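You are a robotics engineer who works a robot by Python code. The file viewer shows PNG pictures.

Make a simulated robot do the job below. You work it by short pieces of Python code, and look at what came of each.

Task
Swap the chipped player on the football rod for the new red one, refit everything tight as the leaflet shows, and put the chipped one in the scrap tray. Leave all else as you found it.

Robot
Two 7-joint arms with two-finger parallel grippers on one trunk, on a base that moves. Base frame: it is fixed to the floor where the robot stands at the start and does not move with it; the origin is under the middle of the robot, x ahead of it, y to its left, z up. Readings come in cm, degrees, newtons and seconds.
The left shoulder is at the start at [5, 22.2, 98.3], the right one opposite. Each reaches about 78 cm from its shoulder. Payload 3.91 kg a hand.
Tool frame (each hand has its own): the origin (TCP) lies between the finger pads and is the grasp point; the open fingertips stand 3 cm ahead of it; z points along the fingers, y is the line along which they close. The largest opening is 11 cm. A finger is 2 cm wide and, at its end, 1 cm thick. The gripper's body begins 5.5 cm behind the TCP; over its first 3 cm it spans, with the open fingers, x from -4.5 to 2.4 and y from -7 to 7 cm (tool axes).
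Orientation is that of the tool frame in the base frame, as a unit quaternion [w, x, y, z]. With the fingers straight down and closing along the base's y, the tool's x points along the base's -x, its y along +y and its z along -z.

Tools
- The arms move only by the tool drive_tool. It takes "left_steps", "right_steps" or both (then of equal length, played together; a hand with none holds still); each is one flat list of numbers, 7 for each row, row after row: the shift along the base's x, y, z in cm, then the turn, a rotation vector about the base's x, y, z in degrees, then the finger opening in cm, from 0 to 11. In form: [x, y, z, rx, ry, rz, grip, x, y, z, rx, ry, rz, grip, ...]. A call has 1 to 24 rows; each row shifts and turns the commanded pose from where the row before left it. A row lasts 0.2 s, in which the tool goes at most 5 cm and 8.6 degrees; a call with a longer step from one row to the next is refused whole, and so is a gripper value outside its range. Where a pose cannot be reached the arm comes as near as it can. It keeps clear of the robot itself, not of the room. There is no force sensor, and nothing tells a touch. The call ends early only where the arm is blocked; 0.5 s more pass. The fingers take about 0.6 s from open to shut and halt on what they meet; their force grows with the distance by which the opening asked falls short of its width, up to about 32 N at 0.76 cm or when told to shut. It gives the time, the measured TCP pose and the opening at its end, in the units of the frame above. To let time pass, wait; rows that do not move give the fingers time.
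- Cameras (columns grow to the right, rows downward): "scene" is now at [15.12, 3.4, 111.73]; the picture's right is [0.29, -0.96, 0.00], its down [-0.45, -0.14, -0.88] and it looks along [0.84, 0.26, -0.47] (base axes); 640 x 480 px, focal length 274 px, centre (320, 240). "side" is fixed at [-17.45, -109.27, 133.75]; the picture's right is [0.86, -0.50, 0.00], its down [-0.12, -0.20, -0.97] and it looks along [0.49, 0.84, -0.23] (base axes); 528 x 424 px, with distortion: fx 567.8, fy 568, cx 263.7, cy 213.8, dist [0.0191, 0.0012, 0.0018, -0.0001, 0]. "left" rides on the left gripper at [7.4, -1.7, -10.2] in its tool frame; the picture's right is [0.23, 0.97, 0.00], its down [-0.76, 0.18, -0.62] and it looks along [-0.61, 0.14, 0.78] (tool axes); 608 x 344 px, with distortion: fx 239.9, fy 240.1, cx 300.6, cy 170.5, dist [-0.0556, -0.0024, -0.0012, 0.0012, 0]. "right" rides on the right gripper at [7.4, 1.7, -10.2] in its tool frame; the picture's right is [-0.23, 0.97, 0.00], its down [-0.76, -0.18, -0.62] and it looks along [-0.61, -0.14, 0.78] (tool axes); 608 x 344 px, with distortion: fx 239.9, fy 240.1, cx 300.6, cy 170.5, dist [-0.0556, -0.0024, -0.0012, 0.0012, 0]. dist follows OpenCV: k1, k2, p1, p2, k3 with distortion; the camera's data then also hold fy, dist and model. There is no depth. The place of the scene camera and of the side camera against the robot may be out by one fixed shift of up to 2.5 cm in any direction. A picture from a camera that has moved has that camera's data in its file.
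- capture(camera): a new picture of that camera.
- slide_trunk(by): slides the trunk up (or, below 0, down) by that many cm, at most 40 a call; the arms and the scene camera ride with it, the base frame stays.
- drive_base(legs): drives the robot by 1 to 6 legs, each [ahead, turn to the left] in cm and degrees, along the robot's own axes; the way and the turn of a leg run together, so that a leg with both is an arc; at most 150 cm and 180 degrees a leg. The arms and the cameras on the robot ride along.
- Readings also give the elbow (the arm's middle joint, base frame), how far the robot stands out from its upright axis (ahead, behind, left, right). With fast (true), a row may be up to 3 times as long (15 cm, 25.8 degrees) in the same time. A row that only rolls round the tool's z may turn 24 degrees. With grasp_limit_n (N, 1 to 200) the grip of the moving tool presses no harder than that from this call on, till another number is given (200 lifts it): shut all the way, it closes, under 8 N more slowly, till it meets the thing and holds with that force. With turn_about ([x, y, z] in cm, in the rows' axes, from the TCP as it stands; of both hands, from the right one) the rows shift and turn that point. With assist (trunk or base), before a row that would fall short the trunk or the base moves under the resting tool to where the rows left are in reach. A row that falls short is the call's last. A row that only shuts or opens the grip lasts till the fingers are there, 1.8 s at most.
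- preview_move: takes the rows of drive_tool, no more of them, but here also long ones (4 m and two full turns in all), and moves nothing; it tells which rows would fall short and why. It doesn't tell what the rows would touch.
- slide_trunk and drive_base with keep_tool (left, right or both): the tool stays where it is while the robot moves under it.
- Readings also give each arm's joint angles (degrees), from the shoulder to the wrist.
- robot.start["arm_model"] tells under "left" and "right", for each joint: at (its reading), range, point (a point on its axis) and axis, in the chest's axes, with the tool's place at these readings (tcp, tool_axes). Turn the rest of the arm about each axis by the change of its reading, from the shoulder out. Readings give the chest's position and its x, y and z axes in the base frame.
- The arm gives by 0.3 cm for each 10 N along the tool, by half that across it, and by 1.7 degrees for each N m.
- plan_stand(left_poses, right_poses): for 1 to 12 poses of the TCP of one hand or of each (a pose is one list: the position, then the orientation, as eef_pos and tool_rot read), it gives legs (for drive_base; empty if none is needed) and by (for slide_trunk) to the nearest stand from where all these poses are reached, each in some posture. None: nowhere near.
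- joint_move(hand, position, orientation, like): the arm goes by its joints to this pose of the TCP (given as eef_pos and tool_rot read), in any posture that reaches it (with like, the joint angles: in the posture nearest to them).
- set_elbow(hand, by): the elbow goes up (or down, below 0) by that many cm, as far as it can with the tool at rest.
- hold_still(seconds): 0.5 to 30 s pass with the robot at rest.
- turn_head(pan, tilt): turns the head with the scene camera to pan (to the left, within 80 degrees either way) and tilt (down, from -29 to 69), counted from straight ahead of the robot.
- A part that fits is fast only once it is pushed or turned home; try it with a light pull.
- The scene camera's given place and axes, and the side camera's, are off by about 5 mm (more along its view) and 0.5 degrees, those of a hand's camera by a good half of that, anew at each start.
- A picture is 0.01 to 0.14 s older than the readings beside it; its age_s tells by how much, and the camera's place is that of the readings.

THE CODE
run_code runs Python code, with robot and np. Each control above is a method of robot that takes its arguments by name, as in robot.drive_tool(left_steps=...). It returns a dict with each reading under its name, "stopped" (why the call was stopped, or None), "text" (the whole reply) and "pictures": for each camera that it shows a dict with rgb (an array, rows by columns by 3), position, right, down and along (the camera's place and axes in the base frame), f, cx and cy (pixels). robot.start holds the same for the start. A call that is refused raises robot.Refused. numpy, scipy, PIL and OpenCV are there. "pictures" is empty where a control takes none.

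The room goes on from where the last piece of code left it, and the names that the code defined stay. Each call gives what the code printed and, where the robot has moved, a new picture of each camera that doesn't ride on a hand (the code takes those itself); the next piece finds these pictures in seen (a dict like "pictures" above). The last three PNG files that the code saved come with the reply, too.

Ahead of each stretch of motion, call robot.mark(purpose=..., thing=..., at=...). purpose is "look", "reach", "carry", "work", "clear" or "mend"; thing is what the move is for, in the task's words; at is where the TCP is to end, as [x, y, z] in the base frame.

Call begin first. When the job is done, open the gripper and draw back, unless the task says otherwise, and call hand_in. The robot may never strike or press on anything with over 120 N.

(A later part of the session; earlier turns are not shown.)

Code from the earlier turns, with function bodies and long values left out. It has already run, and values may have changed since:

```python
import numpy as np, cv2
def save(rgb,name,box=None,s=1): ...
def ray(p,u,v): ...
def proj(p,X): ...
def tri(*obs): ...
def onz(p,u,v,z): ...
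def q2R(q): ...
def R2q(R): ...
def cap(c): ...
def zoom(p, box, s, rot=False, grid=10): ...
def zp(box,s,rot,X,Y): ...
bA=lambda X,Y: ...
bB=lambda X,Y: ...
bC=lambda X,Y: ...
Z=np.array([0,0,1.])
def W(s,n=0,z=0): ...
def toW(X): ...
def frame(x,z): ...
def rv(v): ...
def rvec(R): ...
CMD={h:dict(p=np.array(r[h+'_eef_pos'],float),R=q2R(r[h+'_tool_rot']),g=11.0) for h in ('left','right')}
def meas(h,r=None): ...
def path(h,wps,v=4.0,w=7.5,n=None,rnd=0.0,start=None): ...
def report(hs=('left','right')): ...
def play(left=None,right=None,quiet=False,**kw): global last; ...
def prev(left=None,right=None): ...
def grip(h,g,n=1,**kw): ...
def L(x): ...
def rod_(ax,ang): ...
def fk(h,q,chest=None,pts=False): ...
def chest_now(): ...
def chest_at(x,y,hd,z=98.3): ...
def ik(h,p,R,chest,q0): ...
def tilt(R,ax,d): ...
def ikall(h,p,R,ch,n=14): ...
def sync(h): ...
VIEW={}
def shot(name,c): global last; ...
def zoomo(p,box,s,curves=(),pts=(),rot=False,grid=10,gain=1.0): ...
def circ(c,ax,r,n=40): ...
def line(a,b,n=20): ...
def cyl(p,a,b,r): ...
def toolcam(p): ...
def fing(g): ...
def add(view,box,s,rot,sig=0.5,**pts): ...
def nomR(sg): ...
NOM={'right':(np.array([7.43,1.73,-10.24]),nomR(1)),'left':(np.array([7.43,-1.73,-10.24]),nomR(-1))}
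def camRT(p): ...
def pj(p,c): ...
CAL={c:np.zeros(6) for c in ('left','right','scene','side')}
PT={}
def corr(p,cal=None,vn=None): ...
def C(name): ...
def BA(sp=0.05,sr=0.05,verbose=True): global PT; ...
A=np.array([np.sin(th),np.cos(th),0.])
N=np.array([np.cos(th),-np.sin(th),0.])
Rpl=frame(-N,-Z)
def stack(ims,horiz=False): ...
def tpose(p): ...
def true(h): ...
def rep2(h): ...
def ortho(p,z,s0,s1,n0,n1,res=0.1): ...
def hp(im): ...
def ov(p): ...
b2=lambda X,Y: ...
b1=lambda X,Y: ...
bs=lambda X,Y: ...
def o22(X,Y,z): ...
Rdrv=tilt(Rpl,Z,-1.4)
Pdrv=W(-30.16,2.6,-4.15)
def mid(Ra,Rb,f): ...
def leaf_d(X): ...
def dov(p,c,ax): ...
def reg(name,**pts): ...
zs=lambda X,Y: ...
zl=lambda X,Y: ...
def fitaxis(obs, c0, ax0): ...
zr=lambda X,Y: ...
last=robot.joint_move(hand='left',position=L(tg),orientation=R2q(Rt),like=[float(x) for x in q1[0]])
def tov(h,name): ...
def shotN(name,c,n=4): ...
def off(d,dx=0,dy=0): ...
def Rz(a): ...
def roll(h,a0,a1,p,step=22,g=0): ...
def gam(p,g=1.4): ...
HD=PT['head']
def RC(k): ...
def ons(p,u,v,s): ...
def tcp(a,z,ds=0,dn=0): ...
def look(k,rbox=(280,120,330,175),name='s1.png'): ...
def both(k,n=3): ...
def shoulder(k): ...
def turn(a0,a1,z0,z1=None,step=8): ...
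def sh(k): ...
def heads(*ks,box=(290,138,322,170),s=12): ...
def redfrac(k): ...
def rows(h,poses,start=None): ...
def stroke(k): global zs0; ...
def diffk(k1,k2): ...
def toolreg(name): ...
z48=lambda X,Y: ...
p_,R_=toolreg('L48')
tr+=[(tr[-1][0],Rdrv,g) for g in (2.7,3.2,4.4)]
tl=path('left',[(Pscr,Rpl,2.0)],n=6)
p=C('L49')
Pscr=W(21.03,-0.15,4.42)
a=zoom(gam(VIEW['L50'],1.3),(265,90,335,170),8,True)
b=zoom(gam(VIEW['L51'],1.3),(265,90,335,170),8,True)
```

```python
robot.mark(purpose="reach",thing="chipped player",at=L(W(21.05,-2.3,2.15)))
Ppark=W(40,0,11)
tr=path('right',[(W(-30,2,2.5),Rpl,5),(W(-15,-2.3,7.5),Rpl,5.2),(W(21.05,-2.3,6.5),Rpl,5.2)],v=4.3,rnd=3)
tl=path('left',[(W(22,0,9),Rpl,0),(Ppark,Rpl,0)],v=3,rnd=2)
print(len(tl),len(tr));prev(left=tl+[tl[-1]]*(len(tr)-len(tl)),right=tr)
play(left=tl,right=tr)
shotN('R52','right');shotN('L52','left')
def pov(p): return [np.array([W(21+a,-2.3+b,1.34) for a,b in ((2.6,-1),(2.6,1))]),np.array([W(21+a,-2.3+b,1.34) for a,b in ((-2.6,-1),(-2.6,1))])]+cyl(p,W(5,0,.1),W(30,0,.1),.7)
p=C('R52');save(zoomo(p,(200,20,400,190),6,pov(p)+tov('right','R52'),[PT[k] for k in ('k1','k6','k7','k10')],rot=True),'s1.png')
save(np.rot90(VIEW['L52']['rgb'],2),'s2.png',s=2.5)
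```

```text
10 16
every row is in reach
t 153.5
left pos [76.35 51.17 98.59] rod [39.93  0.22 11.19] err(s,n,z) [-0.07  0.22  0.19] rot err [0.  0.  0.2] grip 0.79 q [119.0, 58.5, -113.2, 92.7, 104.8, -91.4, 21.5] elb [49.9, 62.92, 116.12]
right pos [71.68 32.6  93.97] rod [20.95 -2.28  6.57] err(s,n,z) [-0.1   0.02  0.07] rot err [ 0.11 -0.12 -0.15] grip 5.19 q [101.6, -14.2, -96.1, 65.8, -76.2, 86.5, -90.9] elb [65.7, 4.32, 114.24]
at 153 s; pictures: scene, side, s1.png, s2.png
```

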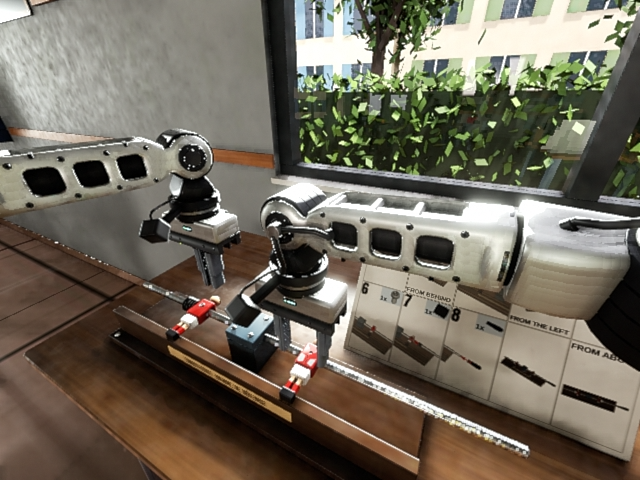

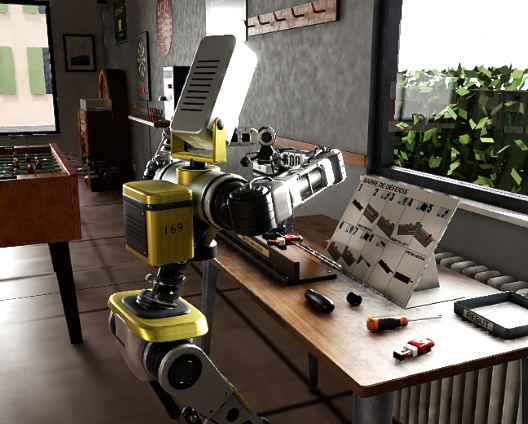

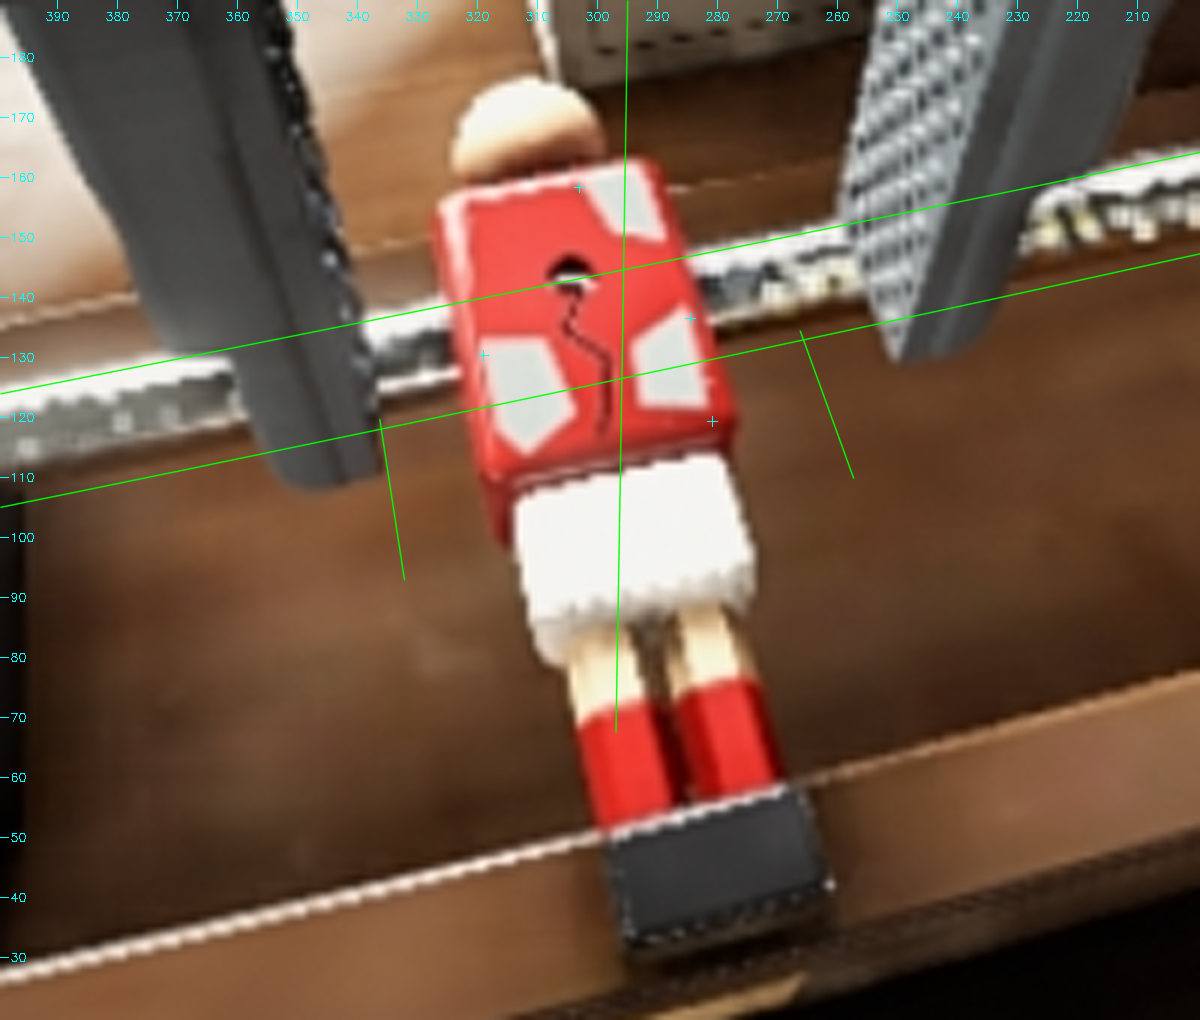

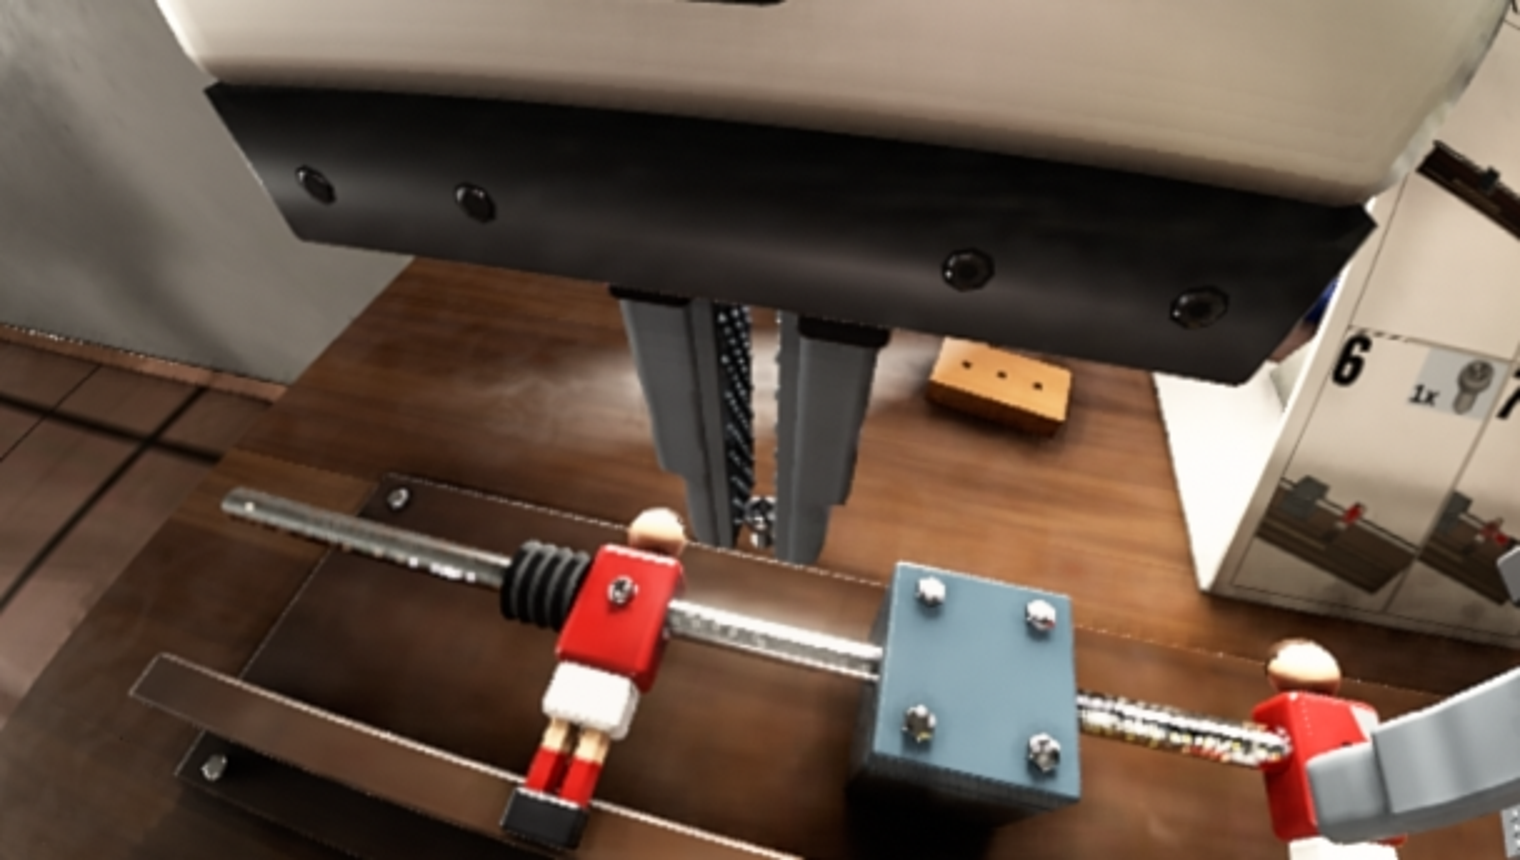

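```python
z52=lambda X,Y:zp((200,20,400,190),6,True,X,Y)
reg('R52',k1=z52(482,339),k2=z52(549,337),k3=z52(576,412),k4=z52(637,407),k5=z52(631,346),k6=z52(680,305),k7=z52(709,405),k8=z52(666,242),k9=z52(616,234),k10=z52(584,178),c1=z52(564,328),c2=z52(609,359))
p_,R_=toolreg('R52');print(toW(p_),toW(p_+3*R_[:,2]),'cmd',toW(CMD['right']['p']),np.array([A,N,Z])@R_[:,2])
Ppl=W(21.05,-2.25,2.15)
play(right=path('right',[(Ppl,Rpl,4.4)],v=2));shotN('R53','right');shotN('L53','left');shotN('S53','scene')
grip('right',0);shotN('R54','right');shotN('L54','left')
save(stack([zoom(VIEW[k],(220,30,380,215),4.8,True) for k in ('R53','R54')],True),'s1.png')
```

```text
R52 [-0.2   0.03  0.05 -0.01  0.06  0.08] 2.8
[20.87 -2.36  6.62] [20.88 -2.35  3.62] cmd [21.05 -2.3   6.5 ] [ 6.95683132e-04  1.21667102e-03 -1.00001181e+00]
t 154.9
right pos [71.7  32.48 89.7 ] rod [20.83 -2.25  2.3 ] err(s,n,z) [-0.22  0.    0.15] rot err [ 0.1  -0.24 -0.15] grip 4.34 q [97.3, -14.5, -99.5, 66.4, -79.1, 82.4, -90.3] elb [66.27, 4.24, 111.84]
t 155.8
right pos [71.7  32.48 89.68] rod [20.83 -2.25  2.28] err(s,n,z) [-0.22  0.    0.13] rot err [ 0.1  -0.24 -0.15] grip 3.12 q [97.3, -14.5, -99.5, 66.4, -79.1, 82.4, -90.3] elb [66.27, 4.24, 111.84]
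at 156 s; pictures: scene, side, s1.png
```

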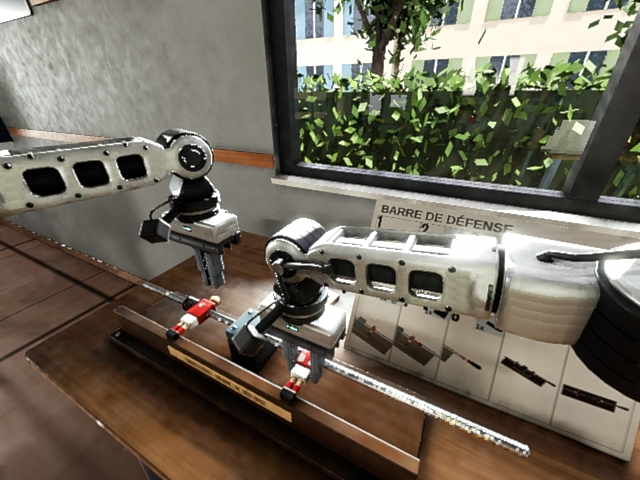

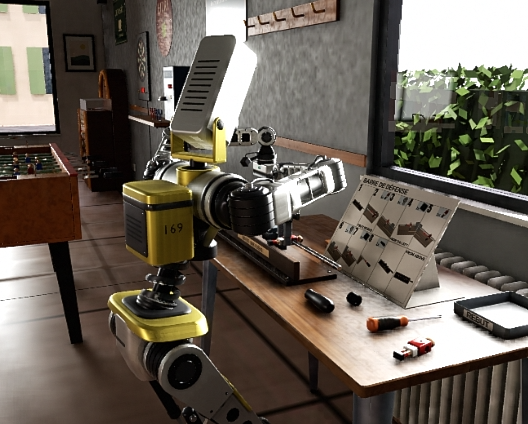

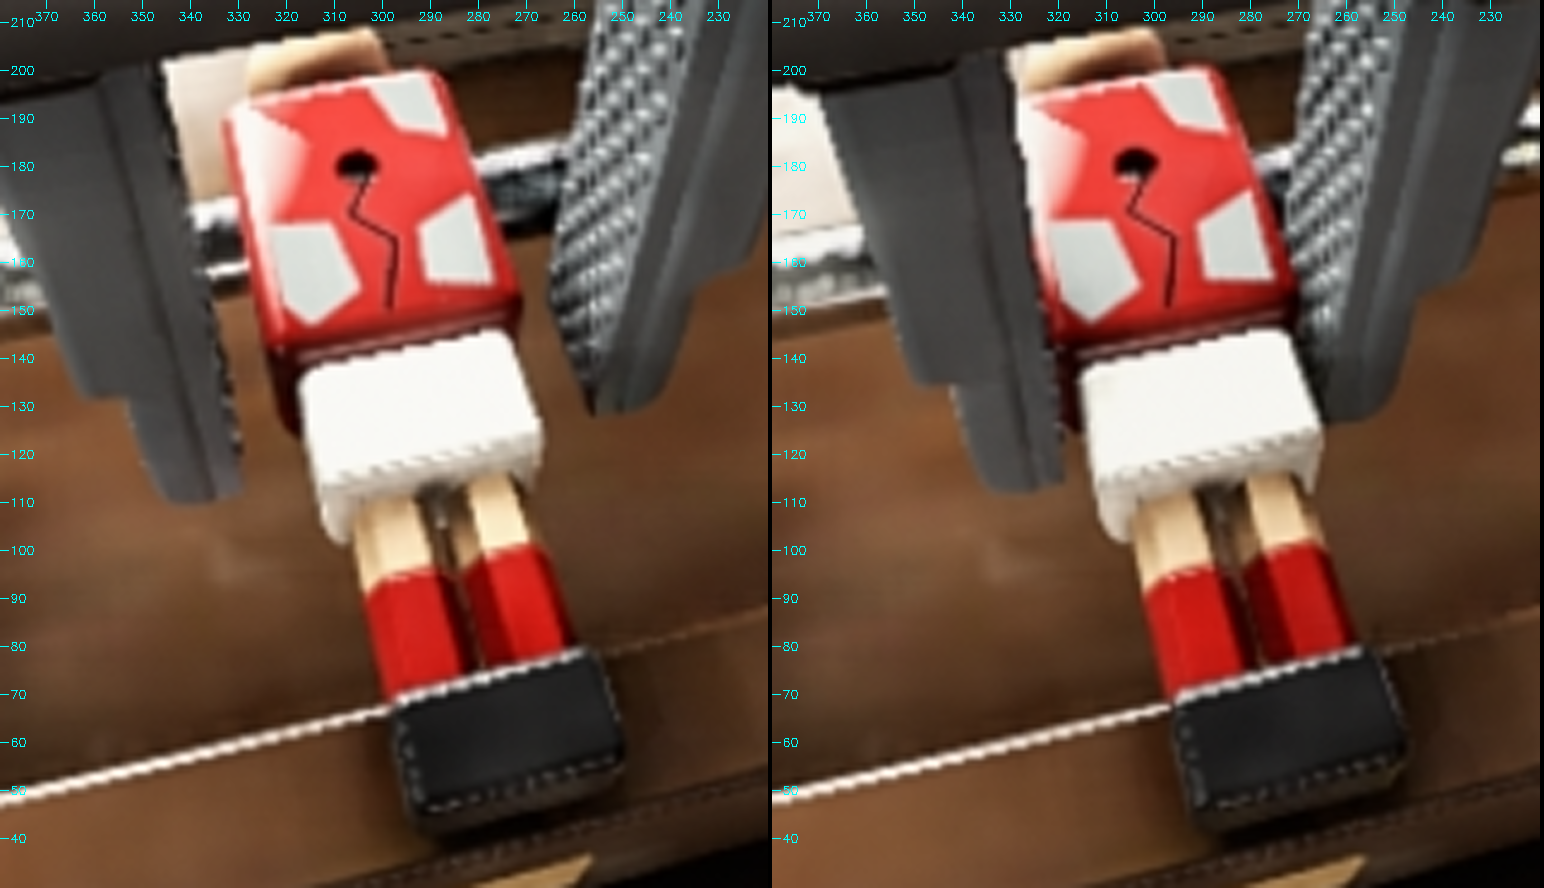

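```python
robot.mark(purpose="work",thing="chipped player (slide it off the rod)",at=L(W(-10.5,-2.25,2.15)))
play(right=path('right',[(W(15,-2.25,2.15),Rpl,0)],v=1.5));shotN('R55','right');shotN('L55','left')
save(stack([zoom(gam(VIEW['R55'],1.2),(280,100,480,215),7,True),zoom(VIEW['L55'],(20,10,220,90),7,True)]),'s1.png')
```

```text
t 157.7
right pos [70.93 26.61 89.56] rod [14.91 -2.33  2.16] err(s,n,z) [-0.09 -0.08  0.01] rot err [ 0.22 -0.24 -0.15] grip 3.12 q [98.8, -2.0, -100.0, 83.9, -80.3, 80.7, -85.5] elb [67.85, -2.01, 112.95]
at 158 s; pictures: scene, side, s1.png
```

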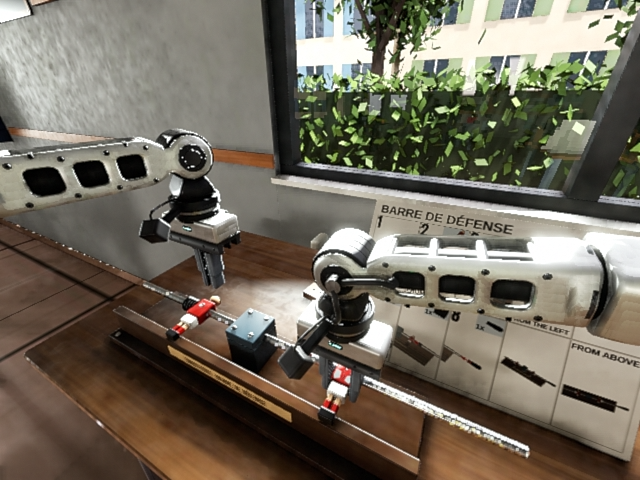

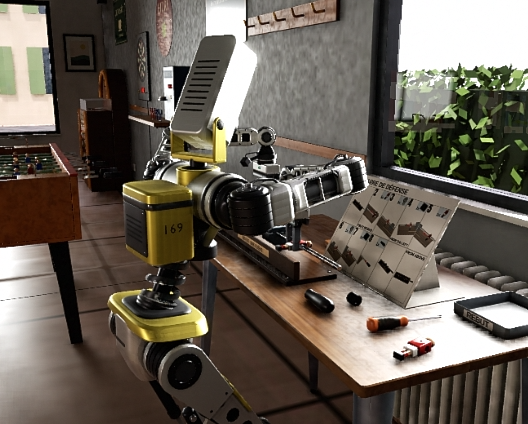

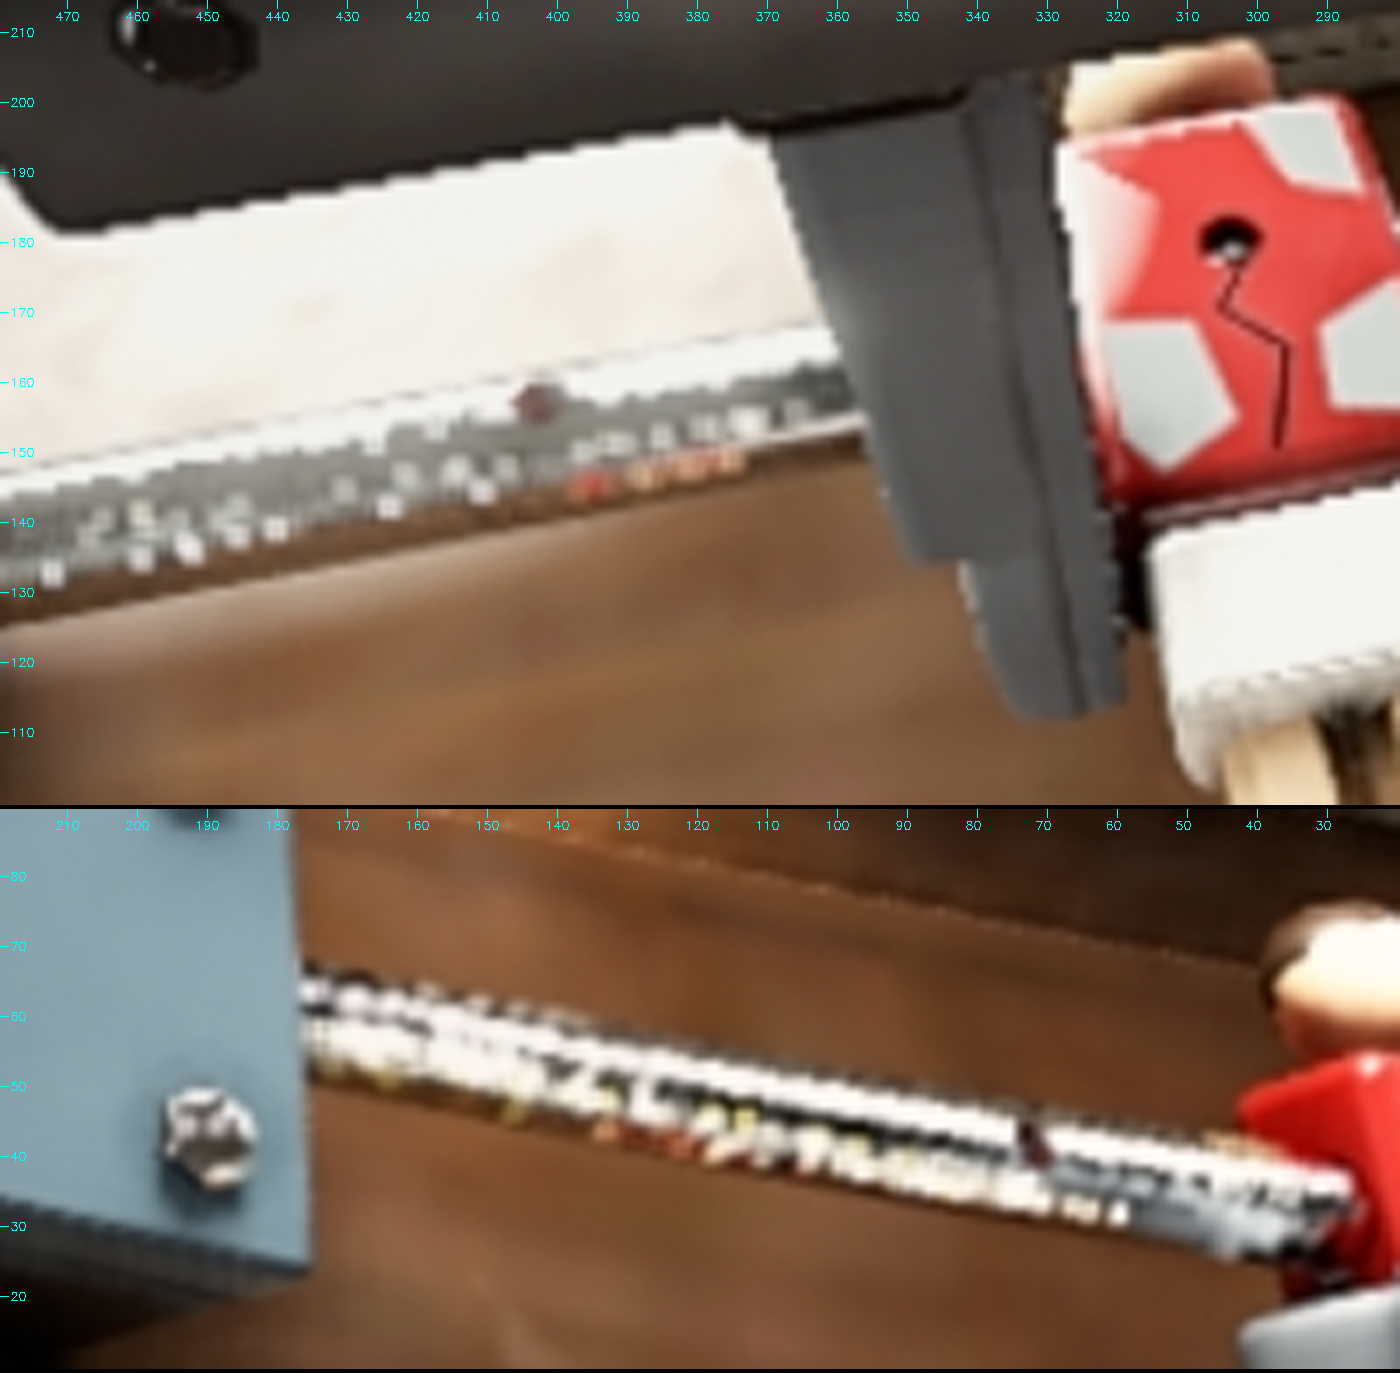

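```python
play(right=path('right',[(W(-10.6,-2.25,2.15),Rpl,0)],v=2.5));shotN('R56','right');shotN('S56','scene');shotN('D56','side')
save(zoom(gam(VIEW['R56'],1.2),(240,30,440,215),6,True),'s1.png')
save(zoom(gam(VIEW['S56'],1.2),(480,390,620,480),9),'s2.png')
p=C('R2');print('tray',[toW(onz(p,*zp((0,0,608,344),2.5,True,*q),z)) for q,z in (((1112,452),82.5),((1268,446),82.5),((1188,330),82.5),((1125,472),80),((1255,462),80))])
p=C('S0');print('tray',[toW(onz(p,*zp((130,110,640,350),3,False,*q),z)) for q,z in (((1085,368),82.5),((1335,400),82.5),((1265,305),82.5),((1070,285),82.5),((1087,390),80),((1322,428),80))])
```

```text
t 160.7
right pos [67.99  1.12 89.57] rod [-10.75  -2.32   2.17] err(s,n,z) [-0.15 -0.07  0.02] rot err [ 0.1  -0.24 -0.15] grip 3.12 q [104.5, 48.6, -106.3, 125.6, -85.4, 80.0, -94.6] elb [60.47, -26.29, 113.4]
tray [array([-28.39,  19.99,  -4.9 ]), array([-45.82,  19.71,  -4.9 ]), array([-45.87,  37.53,  -4.9 ]), array([-30.61,  19.13,  -7.4 ]), array([-45.82,  19.46,  -7.4 ])]
tray [array([-28.49,  19.39,  -4.9 ]), array([-45.97,  20.67,  -4.9 ]), array([-46.28,  42.18,  -4.9 ]), array([-28.95,  40.96,  -4.9 ]), array([-29.37,  20.5 ,  -7.4 ]), array([-45.96,  20.53,  -7.4 ])]
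at 161 s; pictures: scene, side, s1.png, s2.png
```

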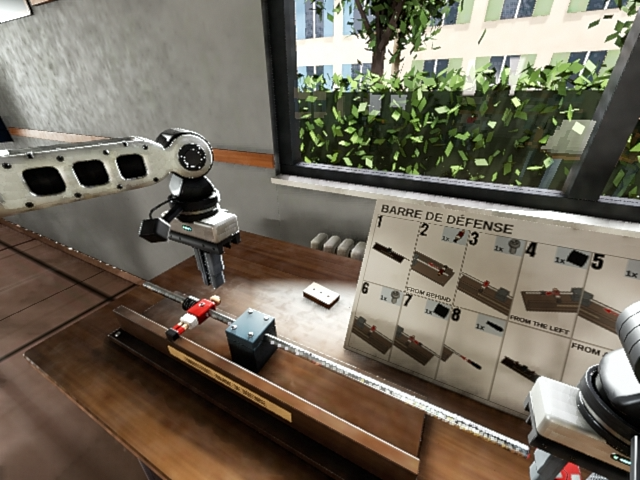

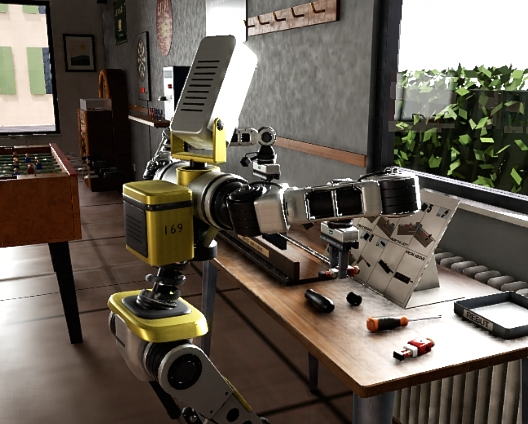

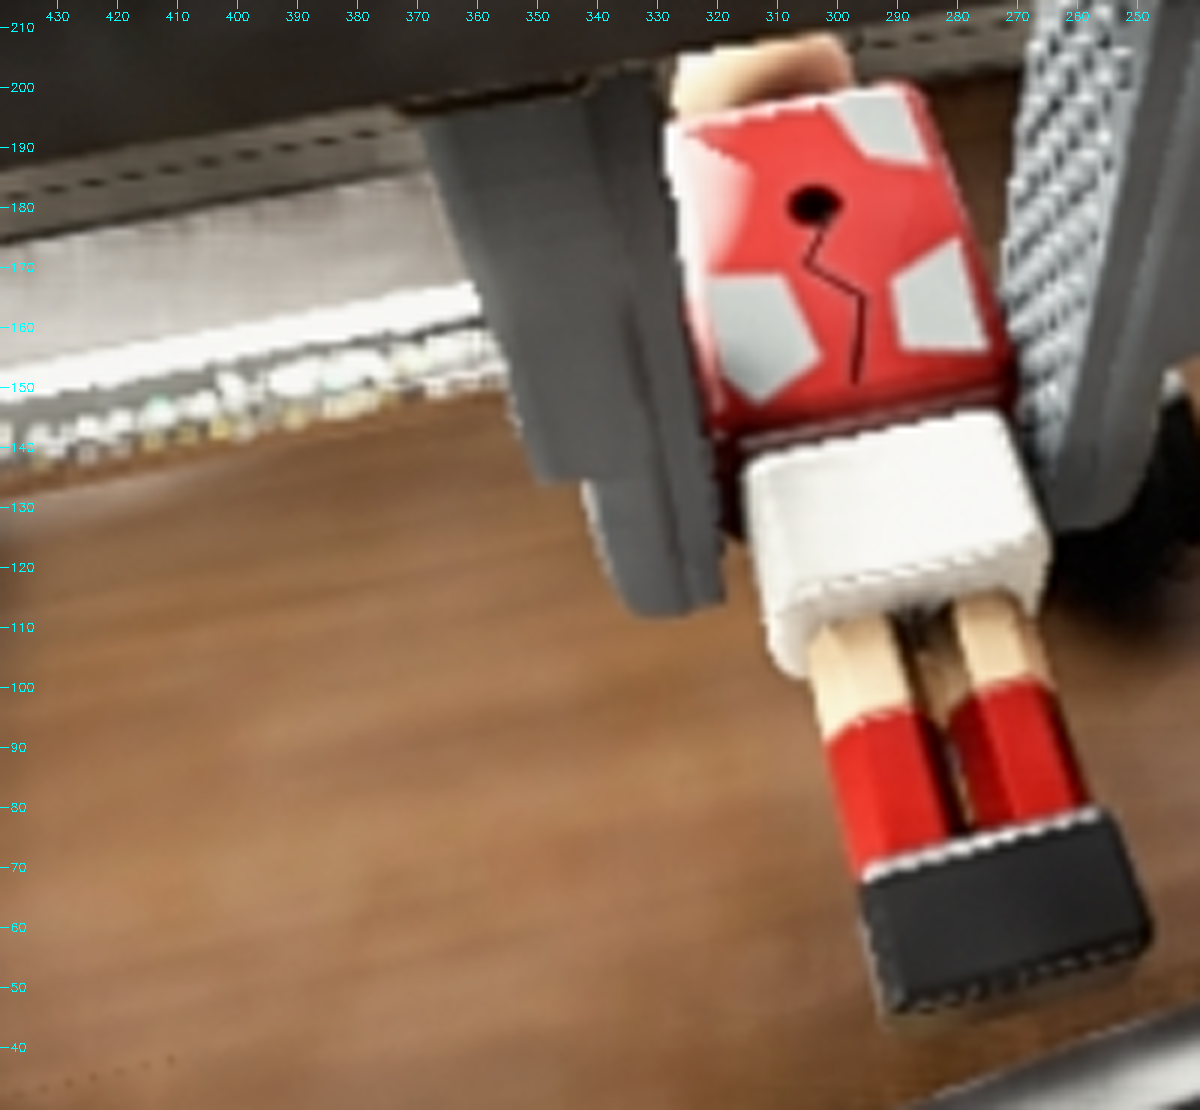

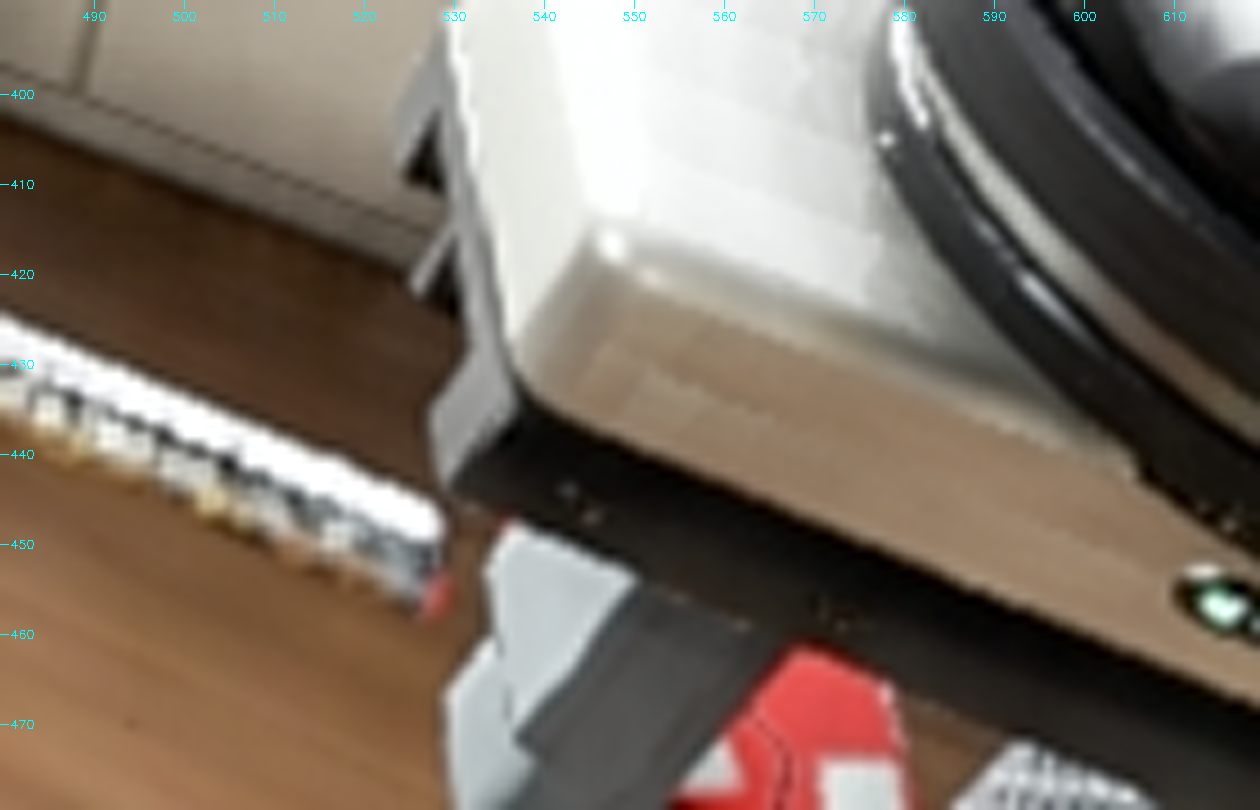

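```python
Rtr=tilt(tilt(Rpl,Z,-62),np.cross(-Z,N),9)
print(Rtr[:,2]@N, Rtr[:,0]@Z)
Ptr=W(-37.3,26.3,-3.3)
t=path('right',[(W(-27,-1,3.5),Rpl,0),(W(-35.5,10,3.5),mid(Rpl,Rtr,.4),0),(W(-37.3,25.5,2.5),Rtr,0)],v=4.2,rnd=3)
prev(right=t+[(Ptr,Rtr,0)])
print(ik('right',Ptr,Rtr,chest_now(),np.array(last['right_joint angles'])))
```

```text
0.1564344650402309 -0.07344153277601201
every row is in reach
(array([  90.,   45., -106.,   40.,  -78.,   70., -114.]), 0.0, 38.0, array([ 62., -25., 108.]))
at 161 s; pictures: scene, side
```

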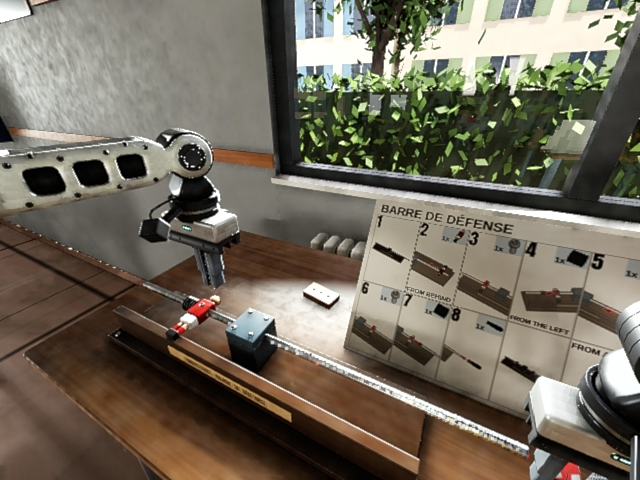

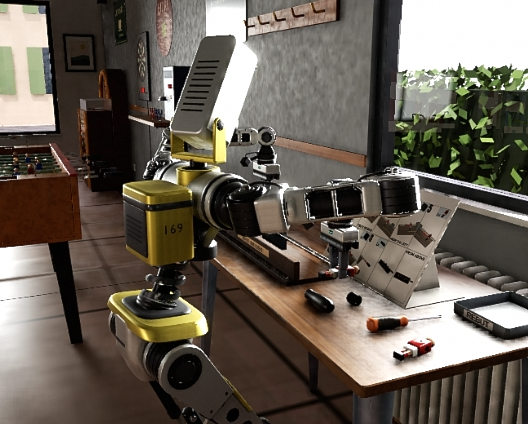

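```python
Rtr=tilt(tilt(Rpl,Z,-62),np.cross(-Z,N),6)
Ptr=W(-37.3,26.3,-3.5)
print(ik('right',Ptr,Rtr,chest_now(),np.array(last['right_joint angles'])))
t=path('right',[(W(-27,-1,3.5),Rpl,0),(W(-35.5,10,3.5),mid(Rpl,Rtr,.4),0),(W(-37.3,26.0,1.5),Rtr,0)],v=4.2,rnd=3)
prev(right=t+[(Ptr,Rtr,0)])
robot.mark(purpose="carry",thing="chipped player (into the scrap tray)",at=L(Ptr))
play(right=t);shot('R57','right');shot('D57','side')
def tray(z,s0=-29,s1=-46,n0=20,n1=39): return [np.vstack([line(W(s0,n1,z),W(s0,n0,z),8),line(W(s0,n0,z),W(s1,n0,z),8),line(W(s1,n0,z),W(s1,n1,z),8)])]
p=C('R57');save(zoomo(p,(0,0,608,240),2.5,tray(-4.9)+tray(-7.2),grid=50),'s1.png')
```

```text
(array([  88.,   41., -105.,   33.,  -77.,   74., -118.]), 0.0, 31.0, array([ 63., -23., 107.]))
every row is in reach
t 164.2
right pos [ 93.12 -28.73  88.82] rod [-37.5   26.09   1.42] err(s,n,z) [-0.2   0.09 -0.08] rot err [ 0.08 -0.43  0.1 ] grip 3.12 q [94.8, 43.8, -107.2, 37.2, -76.8, 78.1, -115.9] elb [62.59, -24.31, 109.92]
at 164 s; pictures: scene, side, s1.png
```

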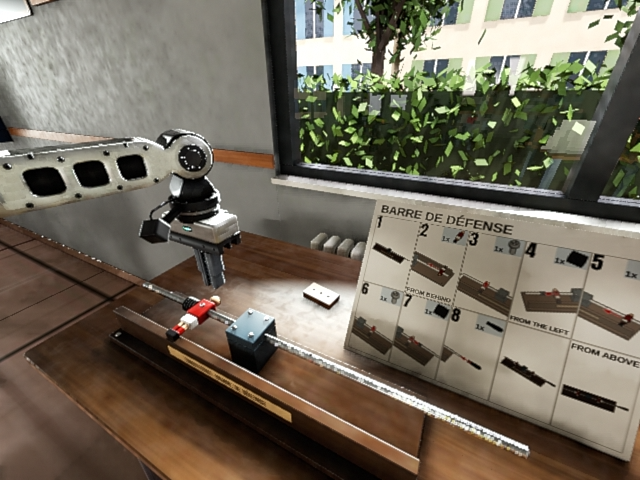

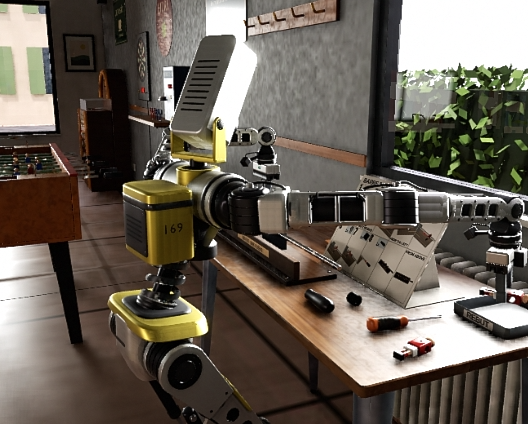

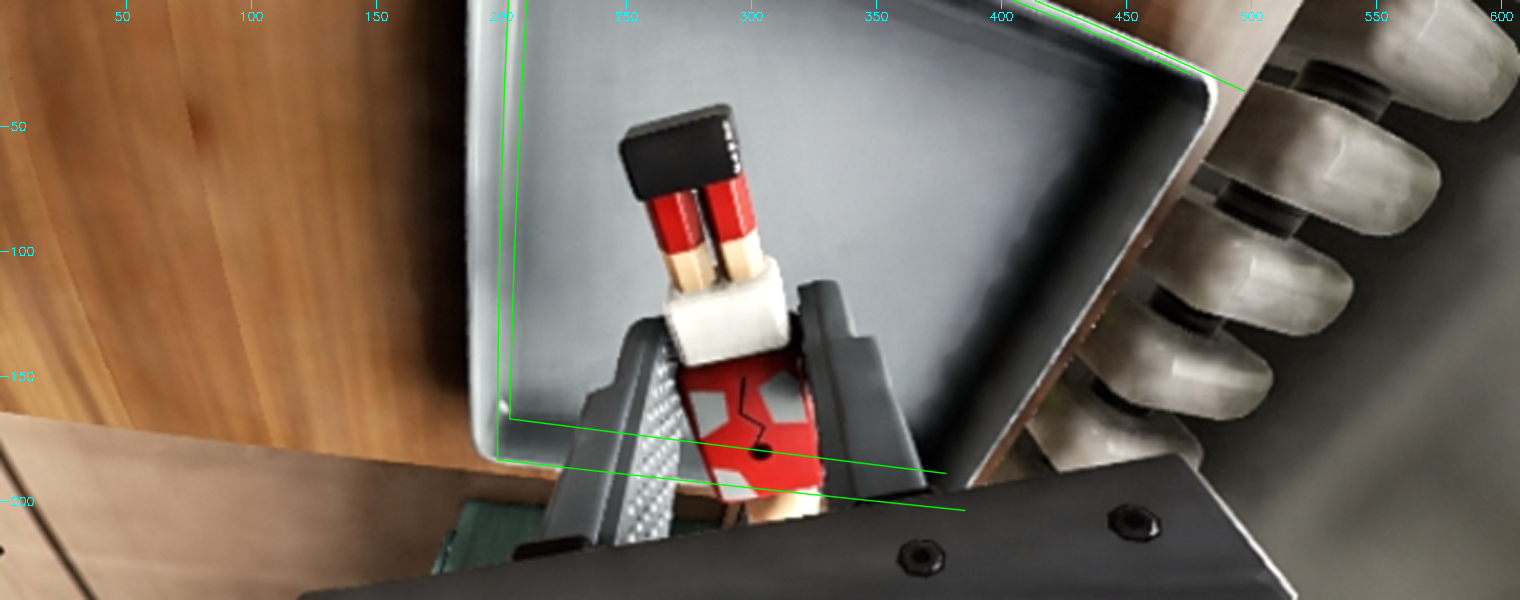

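```python
Ptr=W(-37.3,26.3,-3.6)
play(right=path('right',[(Ptr,Rtr,0)],v=2))
robot.mark(purpose="clear",thing="chipped player",at=L(W(-37.3,25,1)))
play(right=[(Ptr,Rtr,g) for g in (3.2,3.8,4.6)]);shot('R58','right')
b2=lambda X,Y:(C('R2'),)+zp((30,10,330,200),5,True,X,Y)
b1=lambda X,Y:(C('R1'),)+zp((30,80,190,190),9,True,X,Y)
for o in (b2(1312,562),b1(971,489)): print('hole',toW(onz(*o,82.4)))
for o in (b2(1412,718),b1(1222,770)): print('foot',toW(onz(*o,82.2)))
for o in (b2(1247,510),b1(822,420)): print('head',toW(onz(*o,81.3)))
save(VIEW['R58']['rgb'],'s1.png',s=2)
```

```text
t 165.4
right pos [ 93.32 -28.74  83.9 ] rod [-37.49  26.29  -3.5 ] err(s,n,z) [-0.19 -0.01  0.1 ] rot err [ 0.18 -0.49  0.01] grip 3.12 q [88.2, 41.4, -106.0, 32.5, -75.8, 73.3, -118.2] elb [63.2, -23.42, 107.1]
t 166.7
right pos [ 93.33 -28.81  83.86] rod [-37.56  26.31  -3.54] err(s,n,z) [-0.26  0.01  0.06] rot err [ 0.14 -0.33  0.1 ] grip 4.61 q [88.1, 41.3, -106.1, 32.4, -75.8, 73.2, -118.1] elb [63.73, -23.35, 107.34]
hole [-41.93  -0.73  -5.  ]
hole [-42.01  -0.74  -5.  ]
foot [-42.81  -7.29  -5.2 ]
foot [-42.78  -7.48  -5.2 ]
head [-41.33   2.13  -6.1 ]
head [-41.13   1.96  -6.1 ]
at 167 s; pictures: scene, side, s1.png
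```

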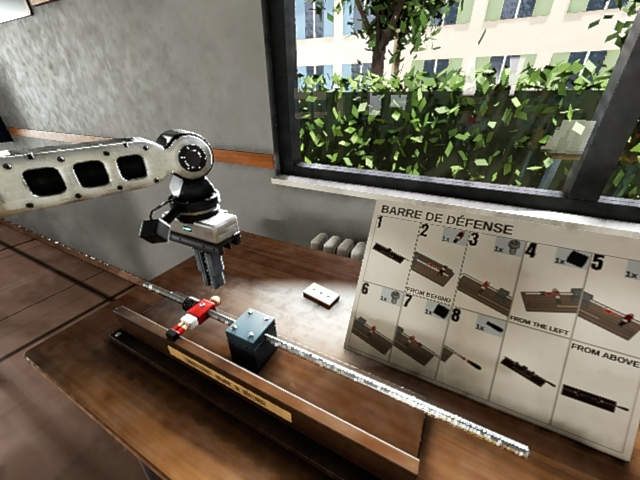

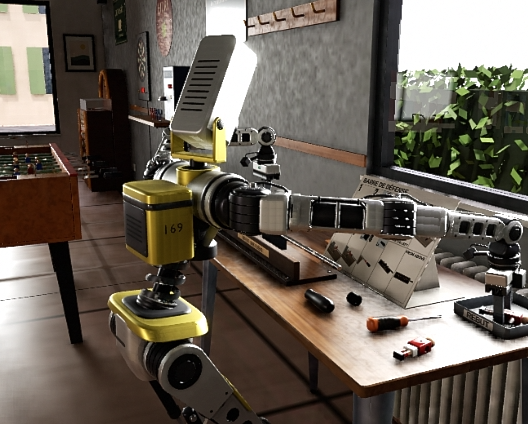

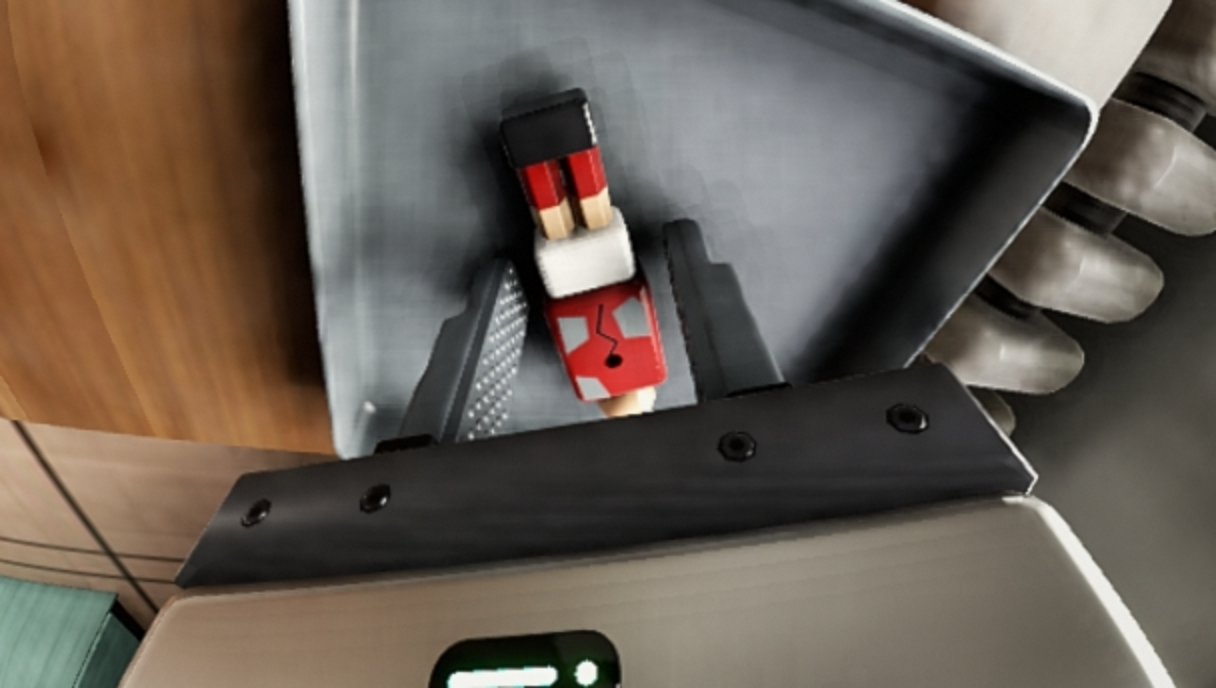

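```python
yaw=7.0;Rnew=tilt(Rpl,Z,yaw);Pn=W(-41.97,-0.73,0)+2.33*Rnew[:,0]
robot.mark(purpose="reach",thing="new red player",at=L(Pn-4.1*Z))
t=path('right',[(W(-37.5,24.5,2.5),Rtr,5),(W(-40,10,3.5),mid(Rtr,Rnew,.55),5.2),(Pn+0.5*Z,Rnew,5.2)],v=4,rnd=2.5)
prev(right=t+[(Pn-4.1*Z,Rnew,5)])
play(right=t);shotN('R59','right')
save(stack([zoom(VIEW[k],(220,20,380,190),4.8,True) for k in ('R52','R59')],True),'s1.png')
```

```text
every row is in reach
t 169.7
right pos [ 63.36 -30.07  87.96] rod [-42.26  -3.32   0.56] err(s,n,z) [-0.01 -0.28  0.06] rot err [ 0.12 -0.23 -0.27] grip 5.22 q [106.3, 104.5, -106.3, 116.4, -93.7, 91.2, -164.3] elb [35.09, -36.3, 106.23]
at 170 s; pictures: scene, side, s1.png
```

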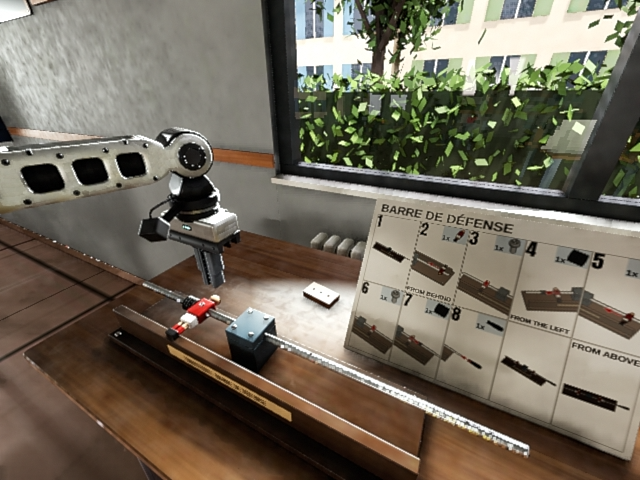

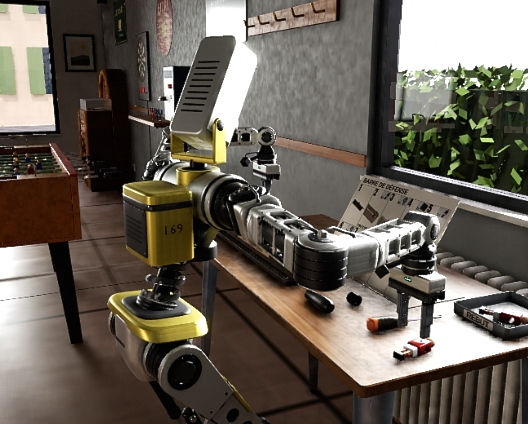

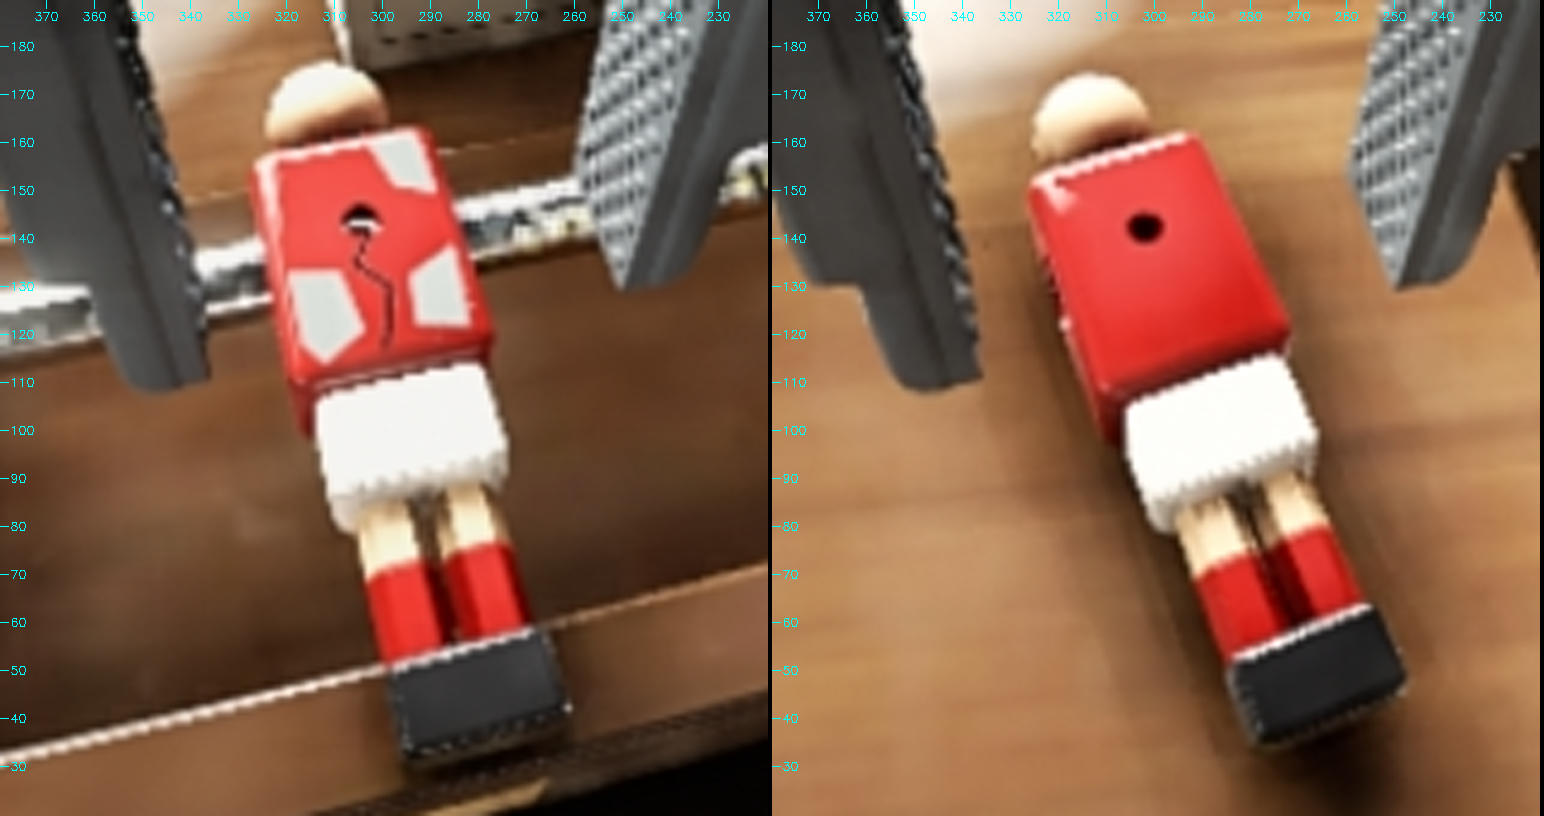

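```python
bx=(220,20,380,190)
def intool(name,X,Y,zt,bx=bx,s=4.8):
    p=C(name);tp,tR=toolreg(name);o,d=ray(p,*zp(bx,s,True,X,Y));o=tR.T@(o-tp);d=tR.T@d
    return (o+d*(zt-o[2])/d[2]).round(2)
# old player in R52: tool z of chest = 6.62-1.34
print('old hole',intool('R52',361,220,5.28),'foot',intool('R52',390,661,5.45),intool('R52',540,625,5.45))
zt=0.58+7.42-2.45
print('new hole',intool('R59',1144-772,228,zt),'foot',intool('R59',1231-772,657,zt+.17),intool('R59',1371-772,604,zt+.17))
bx2=(220,30,380,215)
print('old held',intool('R54',1136-772,163,0.93,bx2),intool('R54',1172-772,700,1.1,bx2),intool('R54',1368-772,648,1.1,bx2))
```

```text
old hole [-2.29  0.09  5.28] foot [4.09 1.12 5.45] [ 4.11 -0.85  5.45]
new hole [-2.27 -0.08  5.55] foot [4.19 0.23 5.72] [ 3.99 -1.74  5.72]
old held [-2.19 -0.02  0.93] [4.31 1.07 1.1 ] [ 4.27 -0.9   1.1 ]
at 170 s; pictures: none, as the robot has not moved
```

```python
c=CMD['right'];holeW=c['p']+c['R']@np.array([-2.27,-0.08,0])
Rnew=tilt(Rpl,Z,13.3);Pn=holeW+2.21*Rnew[:,0];Pn[2]=87.4-4.12
t=path('right',[(Pn+2.3*Z,Rnew,5),(Pn,Rnew,4.4)],n=5)
prev(right=t)
play(right=t);shotN('R60','right')
save(stack([zoom(VIEW[k],(220,30,380,215),4.8,True) for k in ('R53','R60')],True),'s1.png')
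```

```text
every row is in reach
t 171.2
right pos [ 63.77 -30.49  83.36] rod [-42.63  -2.86  -4.04] err(s,n,z) [-0.06  0.07  0.08] rot err [ 0.24 -0.1   0.09] grip 4.41 q [108.3, 103.4, -118.1, 113.7, -97.7, 82.3, -171.6] elb [35.43, -36.1, 106.24]
at 171 s; pictures: scene, side, s1.png
```

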